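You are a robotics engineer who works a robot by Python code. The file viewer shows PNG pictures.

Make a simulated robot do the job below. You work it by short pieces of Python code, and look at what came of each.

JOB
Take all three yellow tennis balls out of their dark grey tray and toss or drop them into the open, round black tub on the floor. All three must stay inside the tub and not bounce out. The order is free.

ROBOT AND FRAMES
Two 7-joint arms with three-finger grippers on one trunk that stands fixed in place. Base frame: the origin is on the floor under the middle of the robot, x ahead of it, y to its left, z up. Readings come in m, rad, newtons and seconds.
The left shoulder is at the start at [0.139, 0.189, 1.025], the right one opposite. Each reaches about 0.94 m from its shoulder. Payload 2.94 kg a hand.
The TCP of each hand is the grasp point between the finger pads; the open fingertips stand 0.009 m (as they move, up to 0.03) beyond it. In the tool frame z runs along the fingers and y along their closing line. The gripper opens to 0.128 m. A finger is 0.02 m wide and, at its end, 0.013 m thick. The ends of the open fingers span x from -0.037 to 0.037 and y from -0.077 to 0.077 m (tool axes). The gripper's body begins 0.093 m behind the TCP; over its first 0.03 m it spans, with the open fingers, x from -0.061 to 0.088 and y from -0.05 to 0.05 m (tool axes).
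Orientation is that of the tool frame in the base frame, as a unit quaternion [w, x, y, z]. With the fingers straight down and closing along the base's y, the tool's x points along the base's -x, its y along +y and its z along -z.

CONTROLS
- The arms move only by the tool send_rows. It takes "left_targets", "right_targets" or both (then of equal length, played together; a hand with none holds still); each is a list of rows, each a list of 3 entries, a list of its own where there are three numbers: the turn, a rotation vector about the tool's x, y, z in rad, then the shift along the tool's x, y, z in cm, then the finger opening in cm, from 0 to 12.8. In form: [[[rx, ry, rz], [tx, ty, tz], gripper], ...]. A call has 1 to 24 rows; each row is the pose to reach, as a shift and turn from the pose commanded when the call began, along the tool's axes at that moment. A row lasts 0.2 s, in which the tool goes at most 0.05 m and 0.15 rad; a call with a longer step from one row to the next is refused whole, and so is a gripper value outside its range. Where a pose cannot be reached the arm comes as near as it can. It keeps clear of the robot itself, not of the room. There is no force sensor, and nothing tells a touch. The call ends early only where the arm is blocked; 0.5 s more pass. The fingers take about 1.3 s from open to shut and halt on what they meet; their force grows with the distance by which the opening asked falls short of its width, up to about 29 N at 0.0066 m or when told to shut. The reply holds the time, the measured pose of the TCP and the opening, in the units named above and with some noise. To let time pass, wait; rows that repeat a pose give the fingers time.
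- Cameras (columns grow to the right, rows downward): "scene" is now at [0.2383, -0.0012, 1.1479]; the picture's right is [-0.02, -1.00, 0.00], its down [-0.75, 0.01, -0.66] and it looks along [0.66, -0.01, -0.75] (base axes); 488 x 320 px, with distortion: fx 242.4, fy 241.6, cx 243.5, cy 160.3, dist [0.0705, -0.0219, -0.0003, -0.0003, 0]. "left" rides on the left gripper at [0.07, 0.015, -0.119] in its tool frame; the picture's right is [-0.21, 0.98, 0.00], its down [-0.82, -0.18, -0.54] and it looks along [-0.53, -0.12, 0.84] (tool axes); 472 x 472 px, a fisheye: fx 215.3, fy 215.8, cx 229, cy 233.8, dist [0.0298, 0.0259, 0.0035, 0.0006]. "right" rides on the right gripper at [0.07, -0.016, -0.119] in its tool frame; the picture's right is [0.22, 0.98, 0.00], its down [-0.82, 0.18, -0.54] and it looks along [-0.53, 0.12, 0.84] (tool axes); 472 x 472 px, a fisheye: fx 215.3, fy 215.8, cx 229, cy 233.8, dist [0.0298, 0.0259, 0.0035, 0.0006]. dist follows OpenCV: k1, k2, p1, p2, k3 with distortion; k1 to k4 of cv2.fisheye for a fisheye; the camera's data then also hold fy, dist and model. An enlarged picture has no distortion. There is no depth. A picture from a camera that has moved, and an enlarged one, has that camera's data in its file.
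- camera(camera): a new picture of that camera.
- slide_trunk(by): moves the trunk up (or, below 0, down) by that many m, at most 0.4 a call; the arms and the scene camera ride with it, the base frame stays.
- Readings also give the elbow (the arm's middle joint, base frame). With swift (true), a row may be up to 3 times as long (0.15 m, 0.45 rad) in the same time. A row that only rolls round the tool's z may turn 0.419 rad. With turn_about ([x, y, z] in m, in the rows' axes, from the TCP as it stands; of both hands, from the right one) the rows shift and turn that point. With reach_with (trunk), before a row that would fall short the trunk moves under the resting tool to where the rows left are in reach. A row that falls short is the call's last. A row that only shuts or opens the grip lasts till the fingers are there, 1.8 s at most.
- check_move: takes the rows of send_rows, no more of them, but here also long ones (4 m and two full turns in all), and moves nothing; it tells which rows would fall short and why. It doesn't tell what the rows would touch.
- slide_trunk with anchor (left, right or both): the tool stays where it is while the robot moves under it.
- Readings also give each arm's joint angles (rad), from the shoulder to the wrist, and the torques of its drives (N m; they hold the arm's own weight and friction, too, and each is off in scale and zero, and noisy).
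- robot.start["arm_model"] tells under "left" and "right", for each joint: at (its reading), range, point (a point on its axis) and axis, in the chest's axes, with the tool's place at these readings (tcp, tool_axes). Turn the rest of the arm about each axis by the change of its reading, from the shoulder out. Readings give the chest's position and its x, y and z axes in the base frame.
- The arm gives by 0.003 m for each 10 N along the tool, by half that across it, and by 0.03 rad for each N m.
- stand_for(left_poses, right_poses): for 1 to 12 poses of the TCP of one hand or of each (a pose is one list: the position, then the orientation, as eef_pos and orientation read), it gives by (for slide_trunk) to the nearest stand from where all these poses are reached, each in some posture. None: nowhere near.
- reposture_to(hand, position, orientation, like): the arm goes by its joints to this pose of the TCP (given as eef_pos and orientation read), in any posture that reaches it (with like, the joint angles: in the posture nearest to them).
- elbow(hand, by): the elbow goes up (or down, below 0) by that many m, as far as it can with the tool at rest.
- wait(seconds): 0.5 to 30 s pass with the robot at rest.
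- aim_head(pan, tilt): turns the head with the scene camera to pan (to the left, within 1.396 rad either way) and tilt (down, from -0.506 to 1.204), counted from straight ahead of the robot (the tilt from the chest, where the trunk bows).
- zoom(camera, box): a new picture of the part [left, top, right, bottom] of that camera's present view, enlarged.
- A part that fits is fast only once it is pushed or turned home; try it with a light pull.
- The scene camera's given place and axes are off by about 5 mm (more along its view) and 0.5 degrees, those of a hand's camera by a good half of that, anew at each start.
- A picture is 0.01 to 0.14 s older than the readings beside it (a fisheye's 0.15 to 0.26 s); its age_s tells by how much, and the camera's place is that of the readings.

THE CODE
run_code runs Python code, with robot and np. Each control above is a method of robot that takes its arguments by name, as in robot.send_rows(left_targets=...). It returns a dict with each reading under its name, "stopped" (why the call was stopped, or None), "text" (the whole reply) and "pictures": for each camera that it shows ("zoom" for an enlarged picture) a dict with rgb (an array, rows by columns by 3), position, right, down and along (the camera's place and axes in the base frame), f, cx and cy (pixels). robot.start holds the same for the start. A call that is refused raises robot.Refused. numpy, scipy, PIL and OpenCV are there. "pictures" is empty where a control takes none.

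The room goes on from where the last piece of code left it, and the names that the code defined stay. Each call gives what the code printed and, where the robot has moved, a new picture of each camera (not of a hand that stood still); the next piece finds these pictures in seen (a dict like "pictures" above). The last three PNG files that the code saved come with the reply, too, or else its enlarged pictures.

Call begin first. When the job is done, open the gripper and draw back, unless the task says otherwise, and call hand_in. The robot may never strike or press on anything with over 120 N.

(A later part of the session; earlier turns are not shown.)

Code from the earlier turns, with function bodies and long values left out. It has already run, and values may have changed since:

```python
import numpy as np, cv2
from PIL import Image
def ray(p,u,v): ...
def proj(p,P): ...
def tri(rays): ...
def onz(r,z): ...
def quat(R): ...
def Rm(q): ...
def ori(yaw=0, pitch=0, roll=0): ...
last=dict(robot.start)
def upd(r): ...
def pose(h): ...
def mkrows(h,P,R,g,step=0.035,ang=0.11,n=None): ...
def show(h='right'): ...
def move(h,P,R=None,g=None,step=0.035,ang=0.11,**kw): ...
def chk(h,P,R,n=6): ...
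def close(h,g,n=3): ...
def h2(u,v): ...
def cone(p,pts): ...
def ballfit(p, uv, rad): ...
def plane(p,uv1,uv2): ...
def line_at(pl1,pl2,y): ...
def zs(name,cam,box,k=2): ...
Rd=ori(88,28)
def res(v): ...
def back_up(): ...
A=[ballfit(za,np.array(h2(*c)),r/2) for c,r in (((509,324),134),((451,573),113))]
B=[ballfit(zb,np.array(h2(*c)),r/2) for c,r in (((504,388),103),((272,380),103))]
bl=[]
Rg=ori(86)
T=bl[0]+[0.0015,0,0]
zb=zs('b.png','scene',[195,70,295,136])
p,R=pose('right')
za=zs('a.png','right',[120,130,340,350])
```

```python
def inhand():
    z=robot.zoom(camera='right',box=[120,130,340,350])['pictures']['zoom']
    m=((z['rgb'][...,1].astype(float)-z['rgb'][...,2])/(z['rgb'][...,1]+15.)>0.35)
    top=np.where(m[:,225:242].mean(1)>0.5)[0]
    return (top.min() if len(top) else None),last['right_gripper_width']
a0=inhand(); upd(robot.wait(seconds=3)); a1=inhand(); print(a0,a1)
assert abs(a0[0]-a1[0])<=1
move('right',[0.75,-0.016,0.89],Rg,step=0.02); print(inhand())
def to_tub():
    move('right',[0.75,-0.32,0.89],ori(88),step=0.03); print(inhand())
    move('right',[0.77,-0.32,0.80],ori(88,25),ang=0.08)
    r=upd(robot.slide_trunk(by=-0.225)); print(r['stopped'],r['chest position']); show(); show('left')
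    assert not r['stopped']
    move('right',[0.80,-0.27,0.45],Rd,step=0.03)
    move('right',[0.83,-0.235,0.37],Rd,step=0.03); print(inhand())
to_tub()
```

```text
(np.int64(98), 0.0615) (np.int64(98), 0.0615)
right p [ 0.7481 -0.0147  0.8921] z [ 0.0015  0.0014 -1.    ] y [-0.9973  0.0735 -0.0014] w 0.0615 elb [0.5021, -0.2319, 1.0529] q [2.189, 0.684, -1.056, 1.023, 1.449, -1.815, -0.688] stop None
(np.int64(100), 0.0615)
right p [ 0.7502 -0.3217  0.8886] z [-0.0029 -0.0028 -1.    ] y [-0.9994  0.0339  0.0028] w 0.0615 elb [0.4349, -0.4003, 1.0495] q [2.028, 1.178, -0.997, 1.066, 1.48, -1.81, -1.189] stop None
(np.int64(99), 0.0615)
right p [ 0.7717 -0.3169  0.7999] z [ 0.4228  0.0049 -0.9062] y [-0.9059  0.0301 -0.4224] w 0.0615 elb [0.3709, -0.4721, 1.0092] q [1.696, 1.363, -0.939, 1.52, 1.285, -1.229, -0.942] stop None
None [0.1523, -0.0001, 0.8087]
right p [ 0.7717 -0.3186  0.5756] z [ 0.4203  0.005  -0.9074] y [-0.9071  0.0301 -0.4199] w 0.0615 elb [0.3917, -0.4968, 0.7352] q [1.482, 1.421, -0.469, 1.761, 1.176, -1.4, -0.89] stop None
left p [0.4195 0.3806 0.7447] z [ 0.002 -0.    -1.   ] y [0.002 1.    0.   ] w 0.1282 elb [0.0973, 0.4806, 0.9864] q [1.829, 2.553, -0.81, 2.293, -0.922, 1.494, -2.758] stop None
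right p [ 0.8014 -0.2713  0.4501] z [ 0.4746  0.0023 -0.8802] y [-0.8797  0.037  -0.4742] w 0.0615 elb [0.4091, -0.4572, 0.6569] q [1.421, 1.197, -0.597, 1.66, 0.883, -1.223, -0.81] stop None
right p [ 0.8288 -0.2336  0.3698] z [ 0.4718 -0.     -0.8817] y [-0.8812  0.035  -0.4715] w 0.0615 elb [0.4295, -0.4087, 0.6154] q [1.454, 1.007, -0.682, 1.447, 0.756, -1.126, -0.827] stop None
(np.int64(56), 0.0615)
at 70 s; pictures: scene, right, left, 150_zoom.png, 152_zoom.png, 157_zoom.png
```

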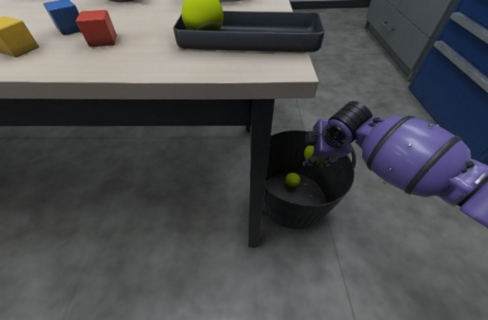

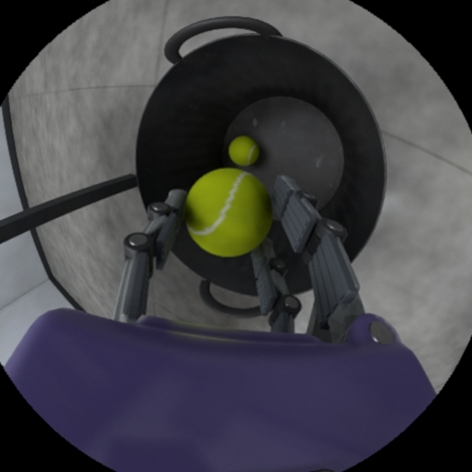

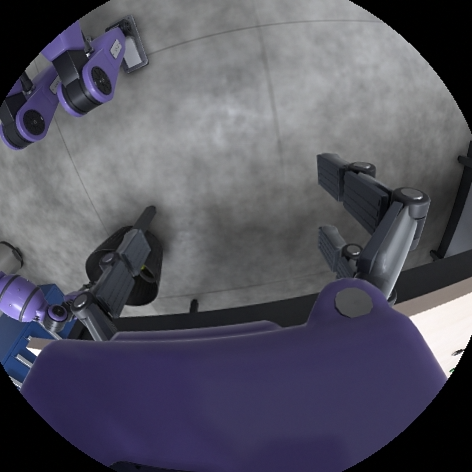

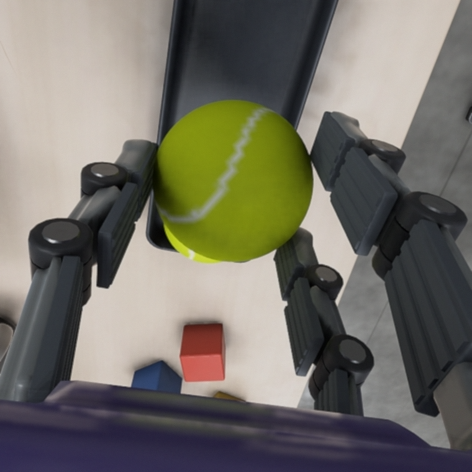

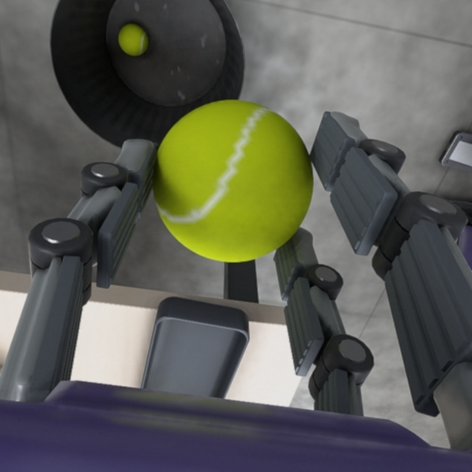

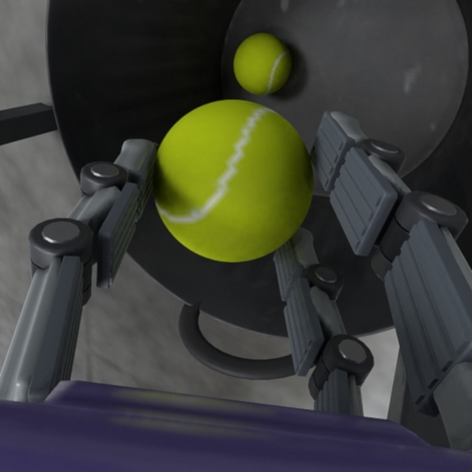

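```python
move('right',[0.862,-0.228,0.28],Rd,step=0.025)
move('right',[0.862,-0.228,0.19],Rd,step=0.02)
close('right',9.5,3)
upd(robot.wait(seconds=2))
Image.fromarray(robot.camera(camera='right')['pictures']['right']['rgb']).save('a.png')
move('right',[0.83,-0.235,0.37],Rd,step=0.03)
```

```text
right p [ 0.8613 -0.2303  0.2826] z [ 0.4718 -0.     -0.8817] y [-0.8812  0.035  -0.4715] w 0.0615 elb [0.4482, -0.3514, 0.5852] q [1.496, 0.829, -0.731, 1.082, 0.719, -0.92, -0.951] stop None
right p [ 0.8634 -0.2275  0.1863] z [ 0.4627 -0.0019 -0.8865] y [-0.8859  0.0374 -0.4624] w 0.0615 elb [0.4629, -0.2817, 0.5607] q [1.539, 0.63, -0.754, 0.639, 0.763, -0.667, -1.134] stop None
right p [ 0.8634 -0.2276  0.1863] z [ 0.4627 -0.0019 -0.8865] y [-0.8859  0.0374 -0.4624] w 0.0953 elb [0.4629, -0.2817, 0.5607] q [1.541, 0.628, -0.752, 0.637, 0.763, -0.668, -1.136] stop None
right p [ 0.8271 -0.2333  0.3676] z [ 0.4717 -0.0055 -0.8817] y [-0.8812  0.0336 -0.4716] w 0.0953 elb [0.43, -0.4085, 0.6103] q [1.452, 1.007, -0.679, 1.456, 0.749, -1.134, -0.822] stop None
at 77 s; pictures: scene, right, a.png
```

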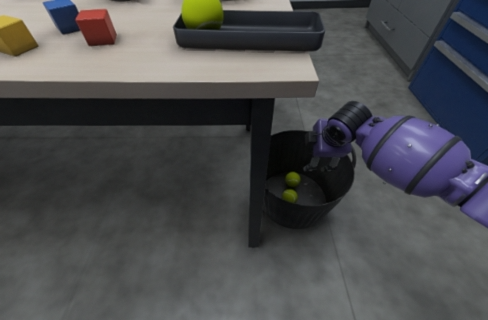

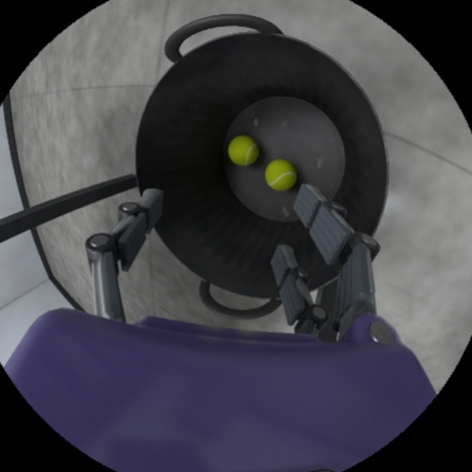

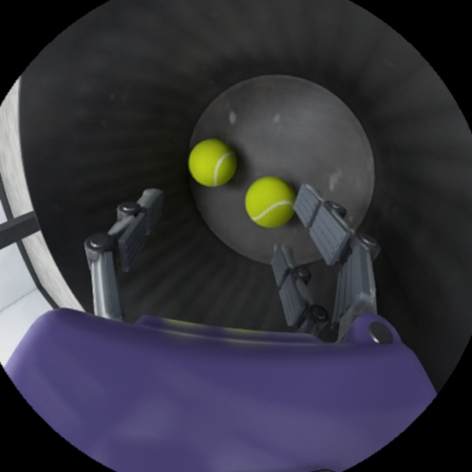

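```python
back_up()
move('right',[0.754,0.06,0.90],ori(86))
za=zs('a.png','right',[130,120,310,300])
zb=zs('b.png','scene',[185,60,305,140])
```

```text
right p [ 0.8023 -0.2815  0.4524] z [ 0.4734  0.003  -0.8809] y [-0.8802  0.0401 -0.4729] w 0.0953 elb [0.406, -0.4591, 0.6603] q [1.403, 1.21, -0.567, 1.653, 0.902, -1.218, -0.836] stop None
right p [ 0.7686 -0.3175  0.5808] z [ 0.4174 -0.0008 -0.9087] y [-0.9083  0.0302 -0.4172] w 0.0953 elb [0.3909, -0.4978, 0.7316] q [1.489, 1.417, -0.459, 1.768, 1.175, -1.429, -0.888] stop None
None [0.0874, -0.0003, 1.0311]
right p [ 0.7697 -0.3187  0.805 ] z [ 0.4158 -0.0019 -0.9094] y [-0.909   0.0285 -0.4157] w 0.0953 elb [0.3744, -0.4519, 0.9376] q [1.454, 1.178, -0.456, 1.508, 1.059, -1.487, -1.049] stop None
left p [0.4192 0.38   0.9701] z [ 0.002 -0.    -1.   ] y [0.002 1.    0.   ] w 0.1282 elb [0.1077, 0.508, 1.2001] q [1.571, 2.288, -0.703, 2.15, -1.007, 1.545, -2.667] stop None
right p [ 0.7478 -0.3217  0.8987] z [ 0.0002  0.0085 -1.    ] y [-0.9992  0.0396  0.0002] w 0.0953 elb [0.4373, -0.3914, 1.0239] q [1.908, 1.098, -0.679, 1.056, 1.271, -1.948, -1.213] stop None
right p [0.7555 0.0623 0.8982] z [ 0.0069 -0.0045 -1.    ] y [-0.9975  0.0706 -0.0072] w 0.0953 elb [0.4998, -0.1431, 1.0627] q [2.267, 0.459, -1.047, 0.761, 1.381, -1.806, -0.723] stop None
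at 87 s; pictures: scene, right, left, a.png, b.png
```

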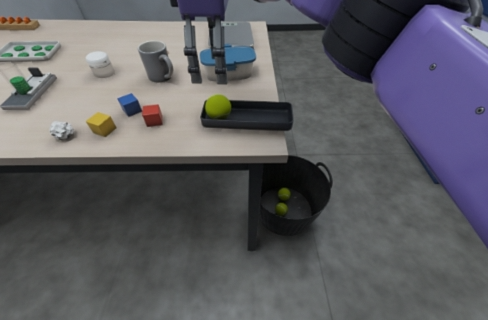

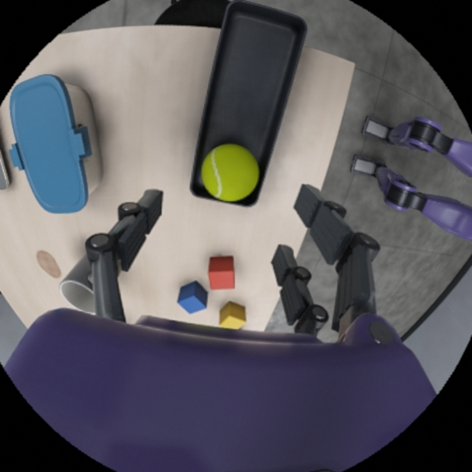

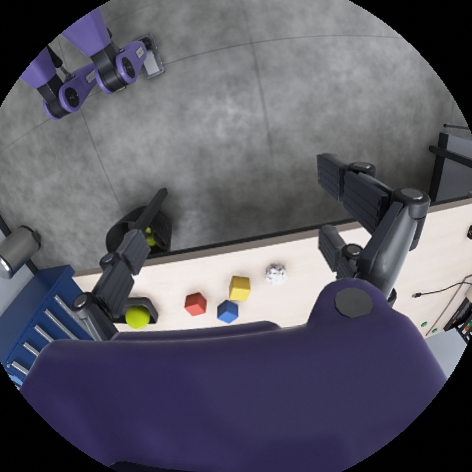

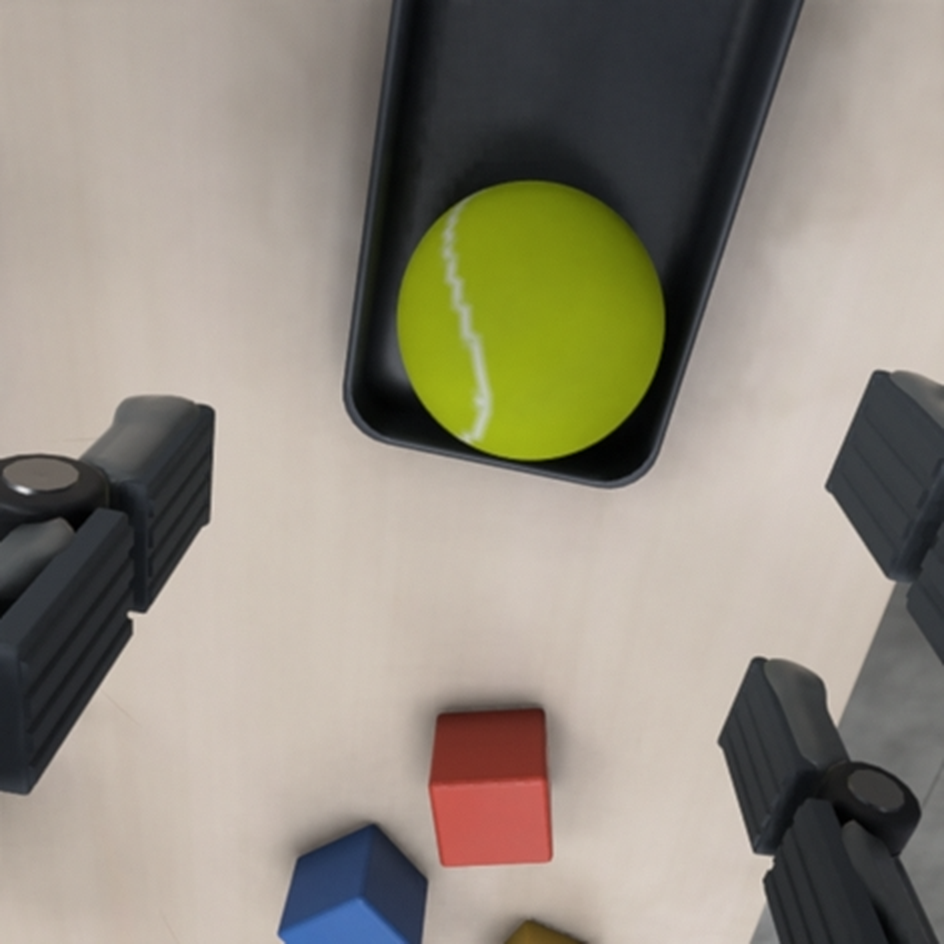

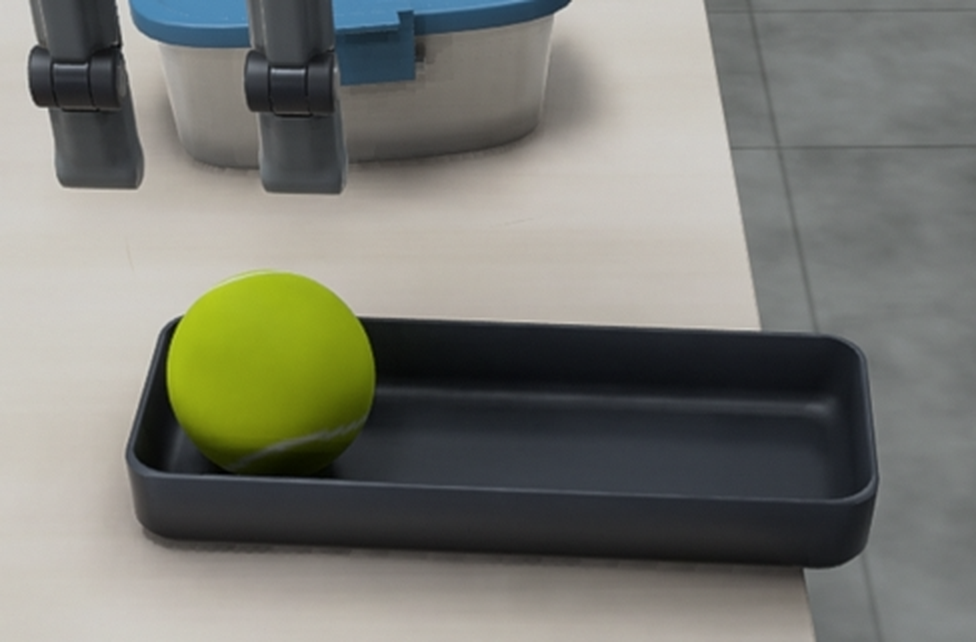

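```python
a=ballfit(za,np.array(h2(531,320)),68); b=ballfit(zb,np.array(h2(271,373)),51.5)
print(tri([a[:2],b[:2]]),onz(a[:2],0.7795))
T=onz(a[:2],0.7795)+[0.001,-0.0035,0]
move('right',[T[0],T[1],0.85],Rg,g=9.0,step=0.02)
move('right',[T[0],T[1],0.812],Rg,step=0.013)
move('right',[T[0],T[1],0.7997],Rg,step=0.005)
zb=zs('b.png','scene',[175,70,275,136])
za=zs('a.png','right',[120,130,340,350])
a=ballfit(za,np.array(h2(467,365)),81);p,R=pose('right')
P=onz(a[:2],0.7795); print(P,R.T@(P-p))
```

```text
(array([0.7532, 0.0585, 0.7791]), [0.002323906883785754, 0.002323906883785671]) [0.7534 0.0608 0.7795]
right p [0.7536 0.0564 0.8535] z [-0.003  -0.0056 -1.    ] y [-0.9976  0.0693  0.0026] w 0.0903 elb [0.5004, -0.1614, 1.0347] q [2.185, 0.478, -1.047, 0.827, 1.356, -1.763, -0.7] stop None
right p [0.7536 0.0577 0.8103] z [-0.0042  0.0016 -1.    ] y [-0.9976  0.0693  0.0043] w 0.0903 elb [0.5006, -0.1607, 1.0142] q [2.135, 0.48, -1.087, 0.848, 1.365, -1.691, -0.691] stop None
right p [0.7552 0.0577 0.8004] z [ 0.0086  0.0025 -1.    ] y [-0.9976  0.0693 -0.0084] w 0.0903 elb [0.5032, -0.1645, 1.0074] q [2.119, 0.482, -1.089, 0.859, 1.351, -1.674, -0.686] stop None
[0.7541 0.0587 0.7795] [-0.0009  0.0013  0.0209]
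at 91 s; pictures: scene, right, b.png, a.png
```

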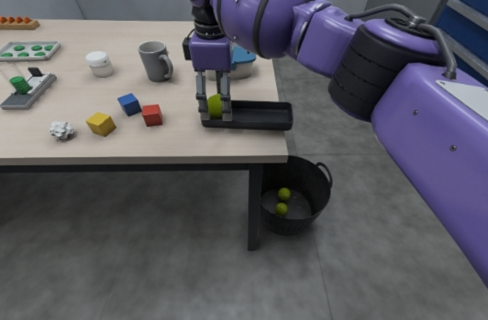

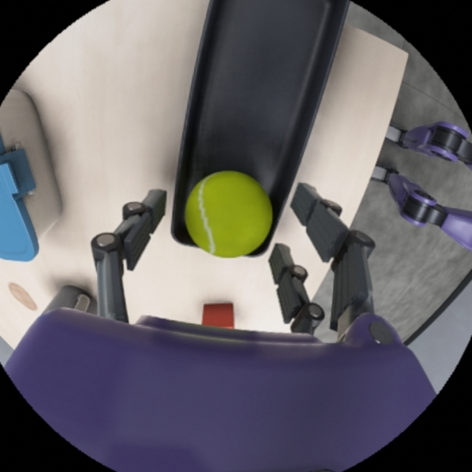

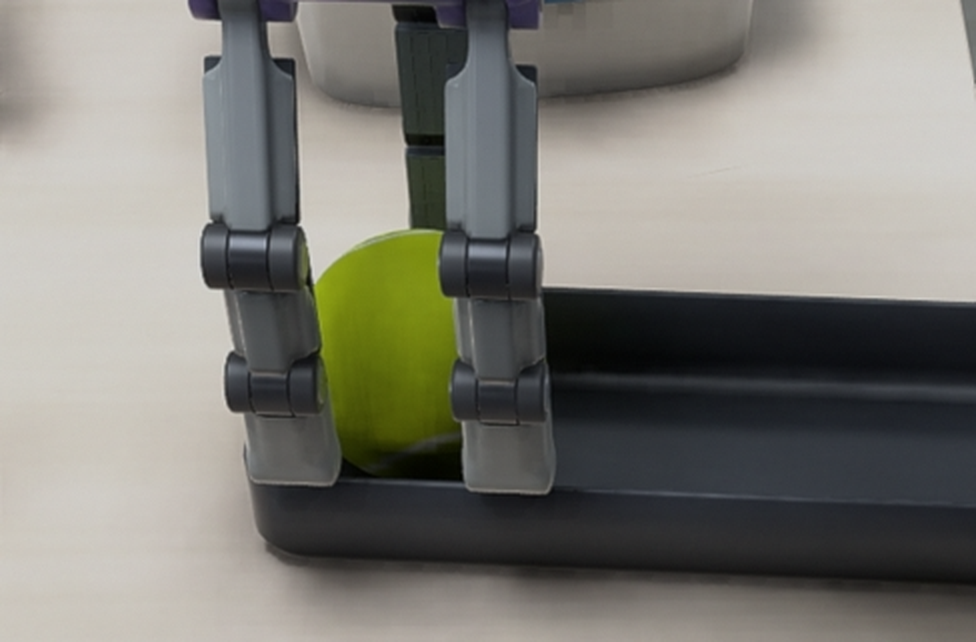

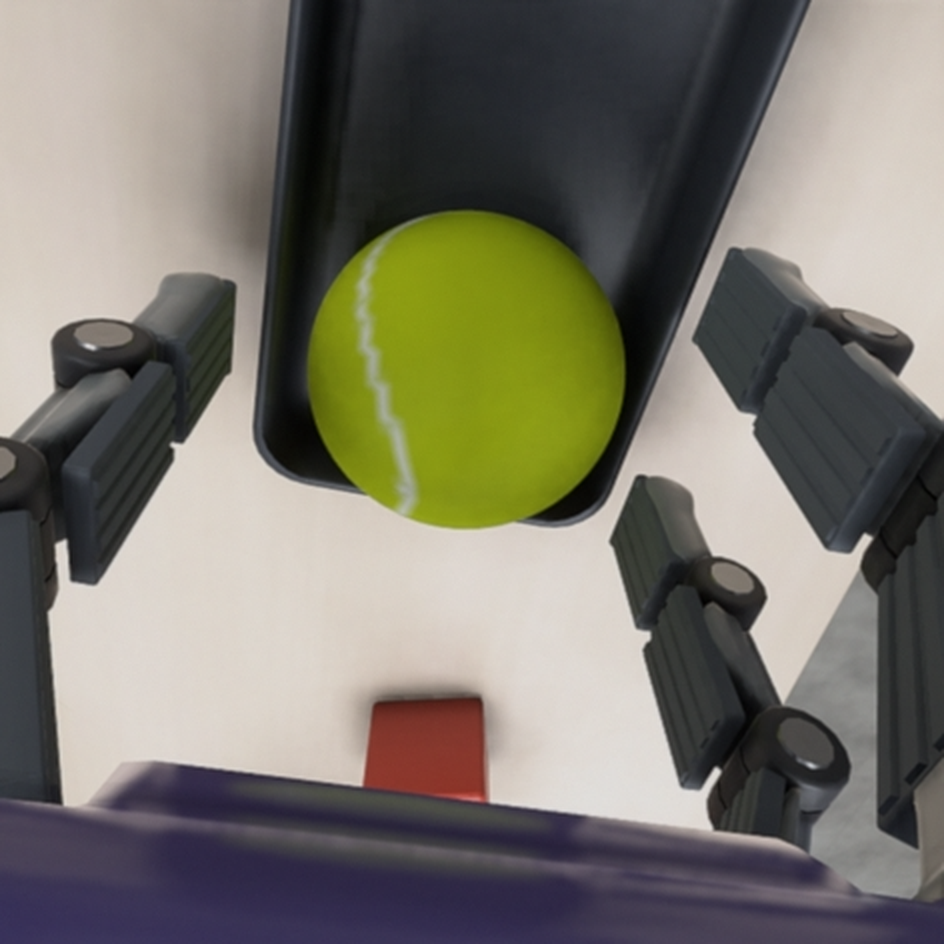

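```python
close('right',7.0,2)
close('right',5.0,3)
p,R=pose('right')
move('right',p+[0,0,0.02],Rg,step=0.007)
a0=inhand(); upd(robot.wait(seconds=2)); a1=inhand(); print(a0,a1)
zc=zs('c.png','scene',[190,70,300,140])
za=zs('a.png','right',[120,130,340,350])
```

```text
right p [0.7552 0.0579 0.8004] z [ 0.0086  0.0025 -1.    ] y [-0.9976  0.0693 -0.0084] w 0.0699 elb [0.5032, -0.1645, 1.0074] q [2.119, 0.482, -1.089, 0.859, 1.351, -1.674, -0.686] stop None
right p [0.7552 0.0578 0.8005] z [ 0.0086  0.0025 -1.    ] y [-0.9976  0.0693 -0.0084] w 0.0614 elb [0.5032, -0.1645, 1.0074] q [2.119, 0.482, -1.089, 0.859, 1.351, -1.674, -0.686] stop None
right p [0.7549 0.0572 0.821 ] z [-0.0014  0.0015 -1.    ] y [-0.9976  0.0693  0.0015] w 0.0614 elb [0.5035, -0.1624, 1.018] q [2.149, 0.476, -1.075, 0.831, 1.361, -1.709, -0.702] stop None
(np.int64(106), 0.0614) (np.int64(106), 0.0614)
at 96 s; pictures: scene, right, c.png, a.png
```

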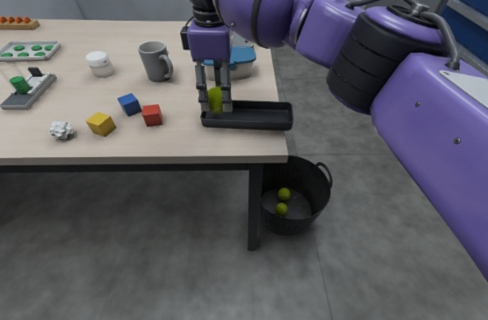

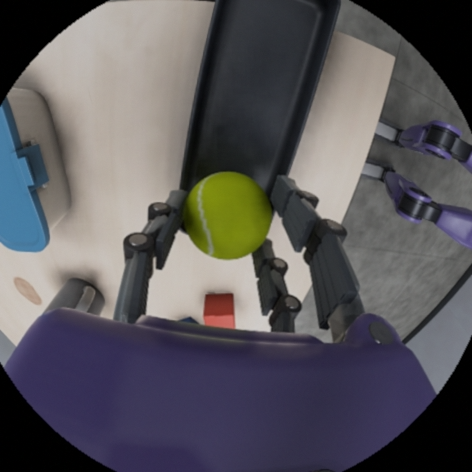

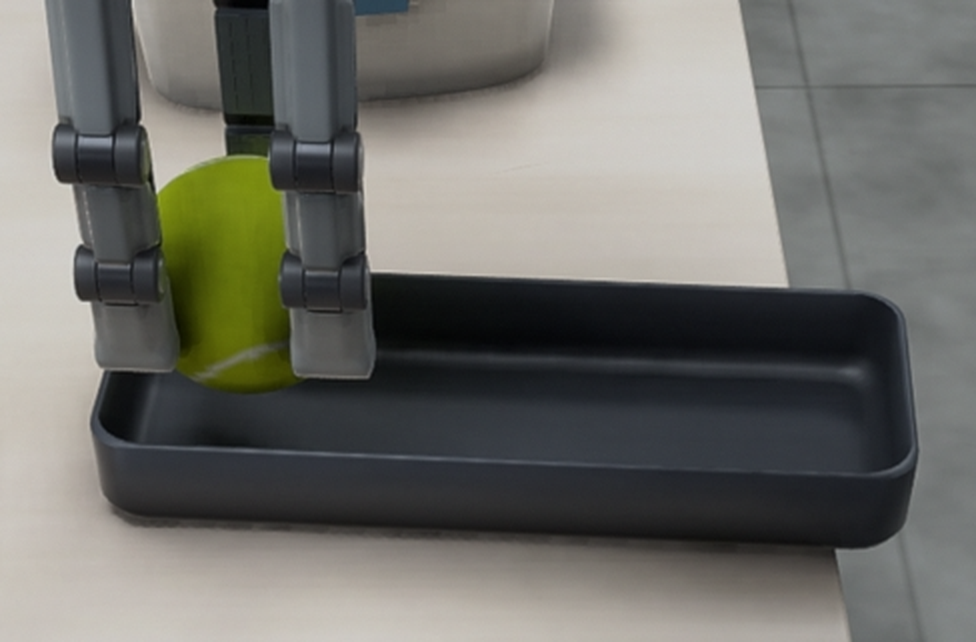

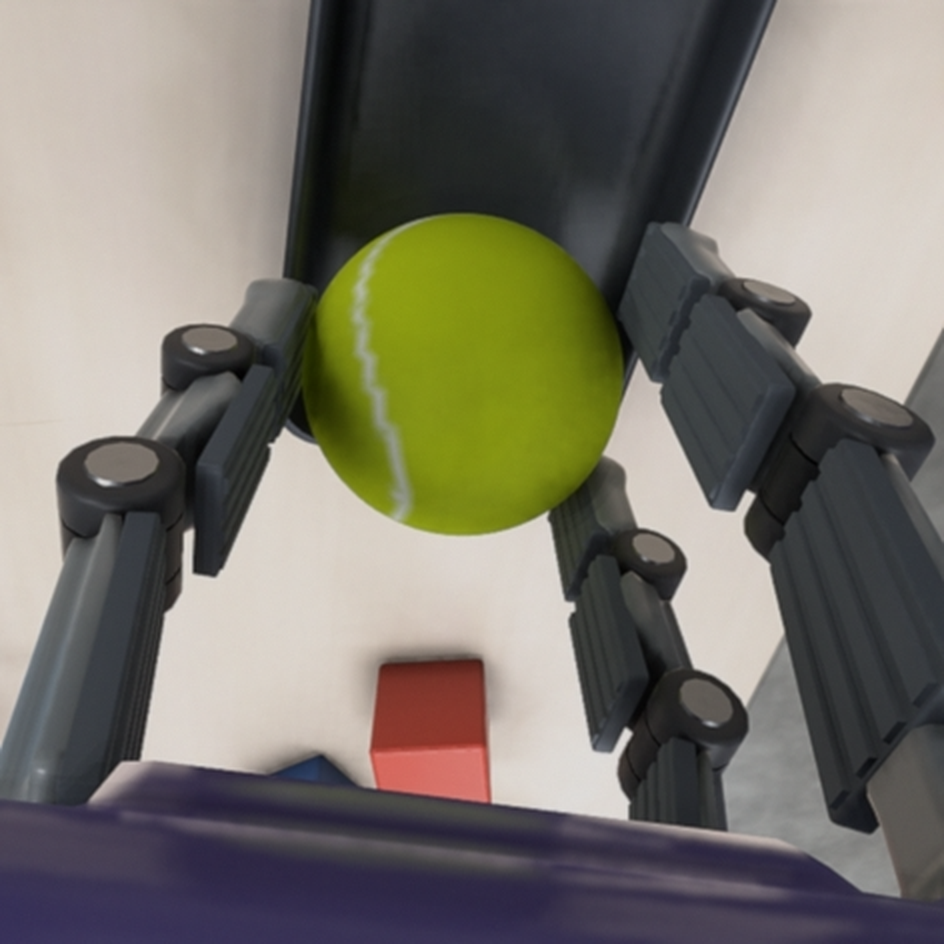

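```python
move('right',[0.754,0.057,0.89],Rg,step=0.02)
to_tub()
pr=robot.camera(camera='right')['pictures']['right']
Image.fromarray(pr['rgb']).save('a.png')
for uv in((243,151),(281,175)): print(onz(ray(pr,*uv),0.038))
```

```text
right p [0.7546 0.0565 0.8895] z [-0.0014  0.0015 -1.    ] y [-0.9976  0.0693  0.0015] w 0.0614 elb [0.5002, -0.1533, 1.0591] q [2.243, 0.476, -1.033, 0.787, 1.377, -1.805, -0.719] stop None
right p [ 0.7499 -0.3186  0.8893] z [-0.0029 -0.0028 -1.    ] y [-0.9995  0.0311  0.0028] w 0.0614 elb [0.4328, -0.4025, 1.0466] q [1.993, 1.164, -0.941, 1.073, 1.445, -1.826, -1.183] stop None
(np.int64(106), 0.0614)
right p [ 0.7713 -0.3219  0.8007] z [ 0.4199 -0.0021 -0.9076] y [-0.907   0.0357 -0.4197] w 0.0614 elb [0.3693, -0.4699, 1.0042] q [1.67, 1.354, -0.902, 1.513, 1.269, -1.248, -0.949] stop None
None [0.1518, -0.0007, 0.8093]
right p [ 0.7707 -0.3214  0.5777] z [ 0.4226 -0.0046 -0.9063] y [-0.9057  0.0338 -0.4225] w 0.0614 elb [0.3898, -0.4973, 0.729] q [1.464, 1.412, -0.436, 1.766, 1.162, -1.421, -0.892] stop None
left p [0.4183 0.3804 0.7452] z [-0.004  0.    -1.   ] y [0. 1. 0.] w 0.1282 elb [0.0995, 0.4859, 0.9861] q [1.833, 2.548, -0.805, 2.292, -0.922, 1.504, -2.752] stop None
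right p [ 0.7997 -0.2692  0.4488] z [ 0.4682  0.0035 -0.8836] y [-0.883   0.0388 -0.4678] w 0.0614 elb [0.407, -0.4543, 0.6524] q [1.41, 1.182, -0.571, 1.658, 0.88, -1.243, -0.82] stop None
right p [ 0.8311 -0.2358  0.3712] z [ 0.4721 -0.0024 -0.8816] y [-0.881   0.0329 -0.4719] w 0.0614 elb [0.4294, -0.4067, 0.6114] q [1.447, 0.998, -0.658, 1.443, 0.745, -1.138, -0.843] stop None
(np.int64(53), 0.0614)
[ 0.97   -0.2201  0.038 ]
[ 0.8737 -0.1948  0.038 ]
at 108 s; pictures: scene, right, left, a.png
```

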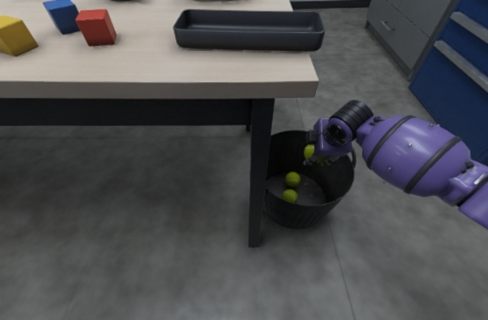

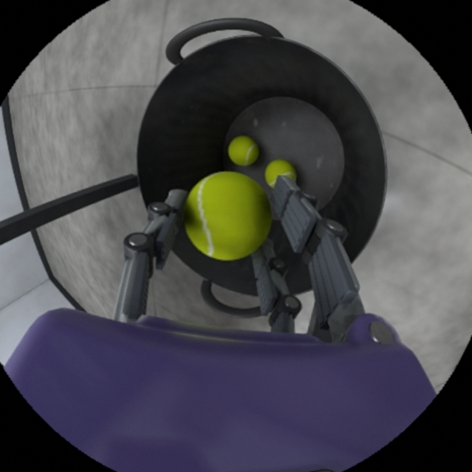

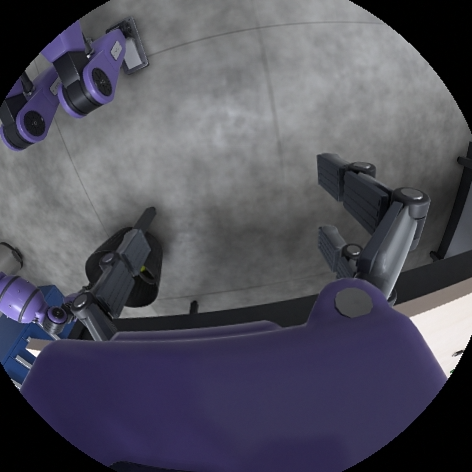

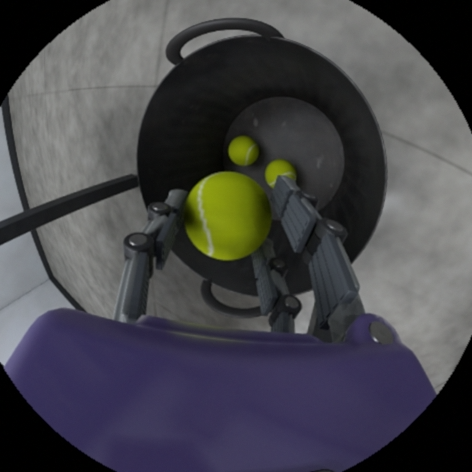

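```python
move('right',[0.866,-0.243,0.28],Rd,step=0.025)
move('right',[0.868,-0.245,0.198],Rd,step=0.02)
close('right',9.5,3)
upd(robot.wait(seconds=2))
Image.fromarray(robot.camera(camera='right')['pictures']['right']['rgb']).save('a.png')
move('right',[0.83,-0.24,0.37],Rd,step=0.03)
upd(robot.wait(seconds=2))
za=zs('b.png','right',[120,20,400,300])
```

```text
right p [ 0.8655 -0.2426  0.2788] z [ 0.4682  0.0035 -0.8836] y [-0.883   0.0388 -0.4678] w 0.0614 elb [0.4468, -0.3517, 0.5814] q [1.491, 0.827, -0.703, 1.045, 0.742, -0.904, -1.007] stop None
right p [ 0.8698 -0.2449  0.1974] z [ 0.4682 -0.0006 -0.8836] y [-0.8832  0.0319 -0.4679] w 0.0614 elb [0.4595, -0.2938, 0.5607] q [1.536, 0.656, -0.723, 0.653, 0.778, -0.682, -1.178] stop None
right p [ 0.8698 -0.2449  0.1973] z [ 0.4682 -0.0006 -0.8836] y [-0.8832  0.0319 -0.4679] w 0.0953 elb [0.4611, -0.2885, 0.5609] q [1.538, 0.654, -0.723, 0.653, 0.778, -0.681, -1.178] stop None
right p [ 0.8271 -0.2399  0.3718] z [ 0.4682 -0.0006 -0.8836] y [-0.8832  0.0319 -0.4679] w 0.0953 elb [0.4255, -0.4077, 0.6137] q [1.435, 1.014, -0.649, 1.463, 0.756, -1.143, -0.846] stop None
at 117 s; pictures: scene, right, a.png, b.png
```

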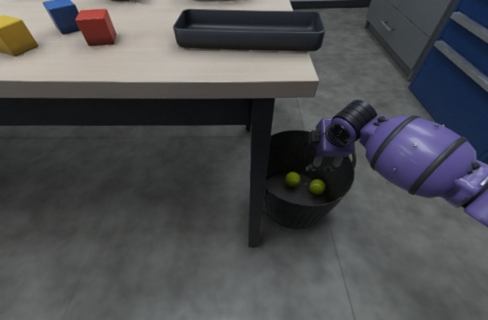

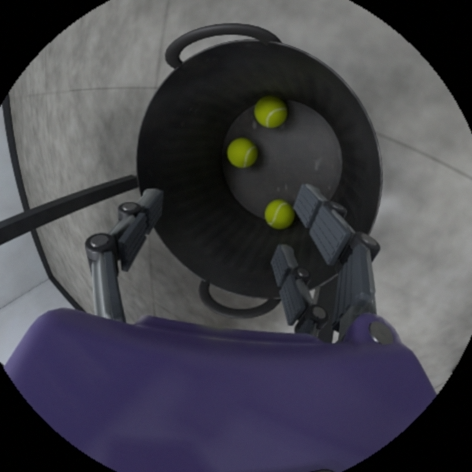

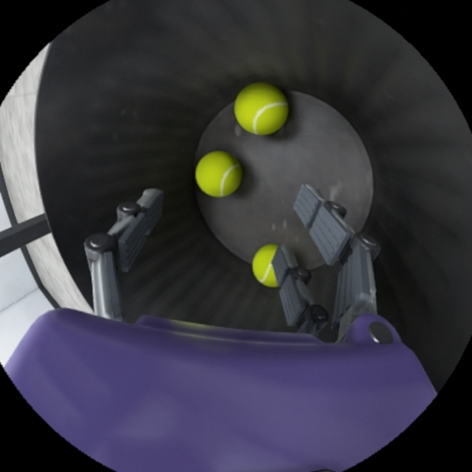

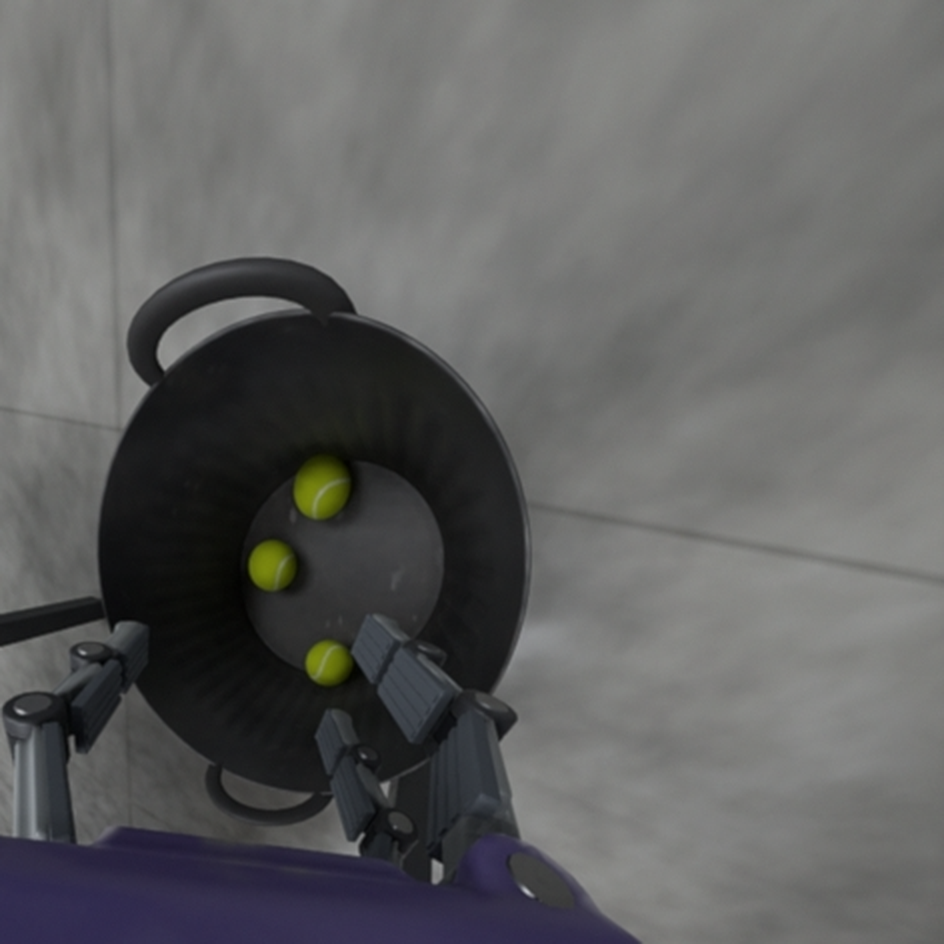

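```python
back_up()
move('right',[0.70,-0.33,0.94],ori(88),g=12.8)
close('right',12.8,2)
upd(robot.wait(seconds=2))
now=robot.camera(camera='scene')['pictures']['scene']
st=robot.start['pictures']['scene']
Image.fromarray(np.vstack([st['rgb'],now['rgb']])).resize((976,1280),Image.LANCZOS).save('a.png')
zb=zs('b.png','scene',[180,60,340,165])
pr=robot.camera(camera='right')['pictures']['right']; c=proj(pr,[0.885,-0.222,0.1])
za=zs('c.png','right',[c[0]-70,c[1]-70,c[0]+70,c[1]+70])
```

```text
right p [ 0.8007 -0.2808  0.4485] z [ 0.4769  0.0002 -0.8789] y [-0.8784  0.0336 -0.4767] w 0.0953 elb [0.4032, -0.4584, 0.6527] q [1.388, 1.196, -0.55, 1.66, 0.88, -1.229, -0.84] stop None
right p [ 0.7721 -0.3213  0.5811] z [ 0.4186 -0.0007 -0.9081] y [-0.9075  0.036  -0.4184] w 0.0953 elb [0.39, -0.4944, 0.7299] q [1.473, 1.405, -0.431, 1.759, 1.164, -1.436, -0.899] stop None
None [0.0868, 0.0001, 1.0334]
right p [ 0.7706 -0.3194  0.8042] z [ 0.4162  0.0009 -0.9093] y [-0.9085  0.0422 -0.4158] w 0.0953 elb [0.3712, -0.4526, 0.9333] q [1.447, 1.173, -0.447, 1.506, 1.054, -1.487, -1.042] stop None
left p [0.419  0.3794 0.9685] z [-0.004  0.002 -1.   ] y [0.    1.    0.002] w 0.1282 elb [0.108, 0.508, 1.1999] q [1.548, 2.288, -0.688, 2.145, -1.004, 1.541, -2.669] stop None
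right p [ 0.7504 -0.3168  0.8993] z [-0.0014 -0.0014 -1.    ] y [-0.9994  0.0339  0.0014] w 0.0953 elb [0.441, -0.3882, 1.0185] q [1.909, 1.086, -0.67, 1.058, 1.251, -1.958, -1.215] stop None
right p [ 0.6969 -0.3315  0.9408] z [ 0.0057 -0.0001 -1.    ] y [-0.9994  0.0339 -0.0057] w 0.1279 elb [0.4011, -0.4397, 1.0546] q [1.962, 1.297, -0.815, 1.292, 1.501, -1.948, -1.087] stop None
right p [ 0.6972 -0.3313  0.9406] z [ 0.0057 -0.0001 -1.    ] y [-0.9994  0.0339 -0.0057] w 0.1279 elb [0.4011, -0.4397, 1.0546] q [1.962, 1.297, -0.815, 1.292, 1.501, -1.948, -1.087] stop None
at 128 s; pictures: scene, right, left, a.png, b.png, c.png
```

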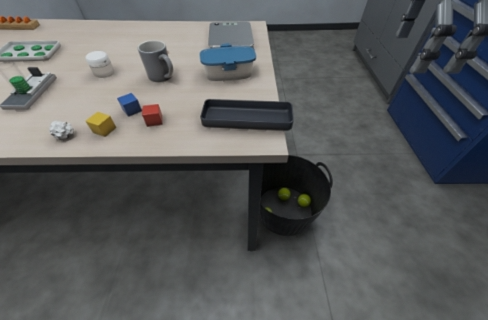

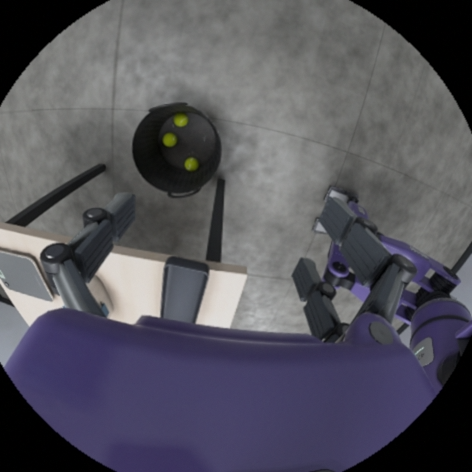

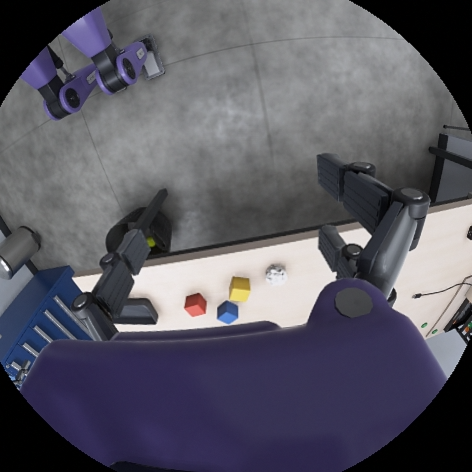

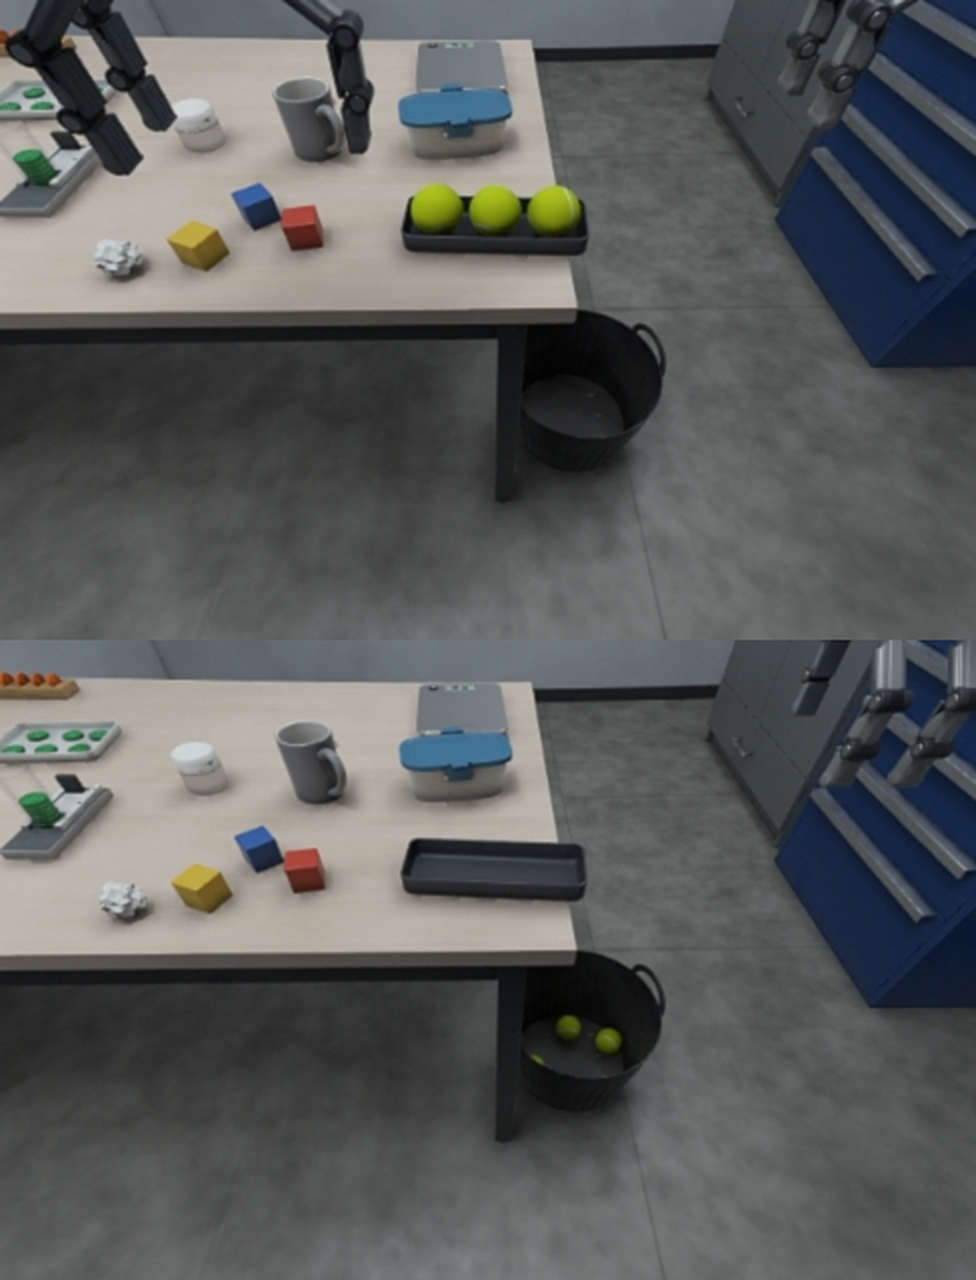

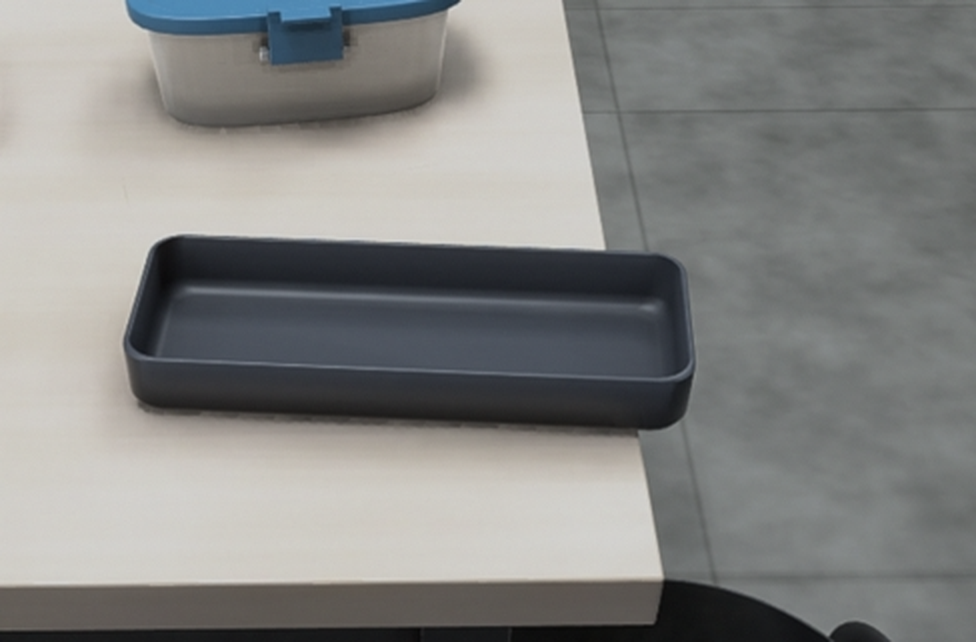

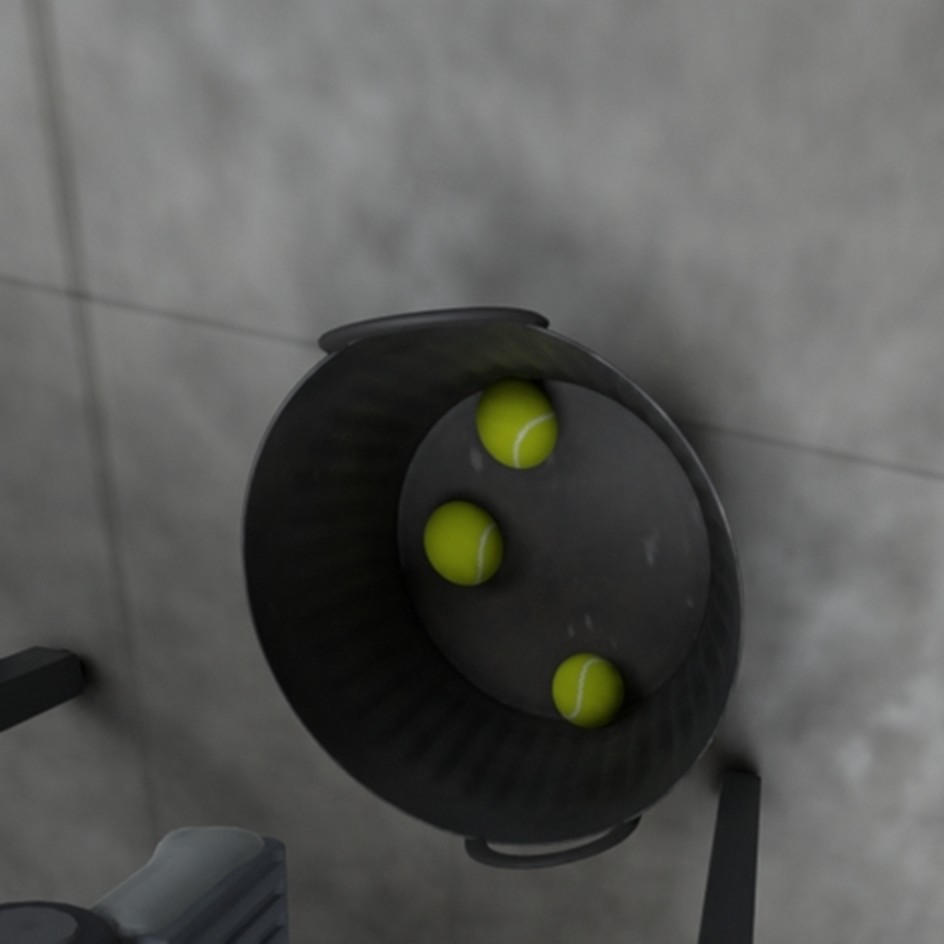

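Request:
hand_in()

```text
Handed in.
```

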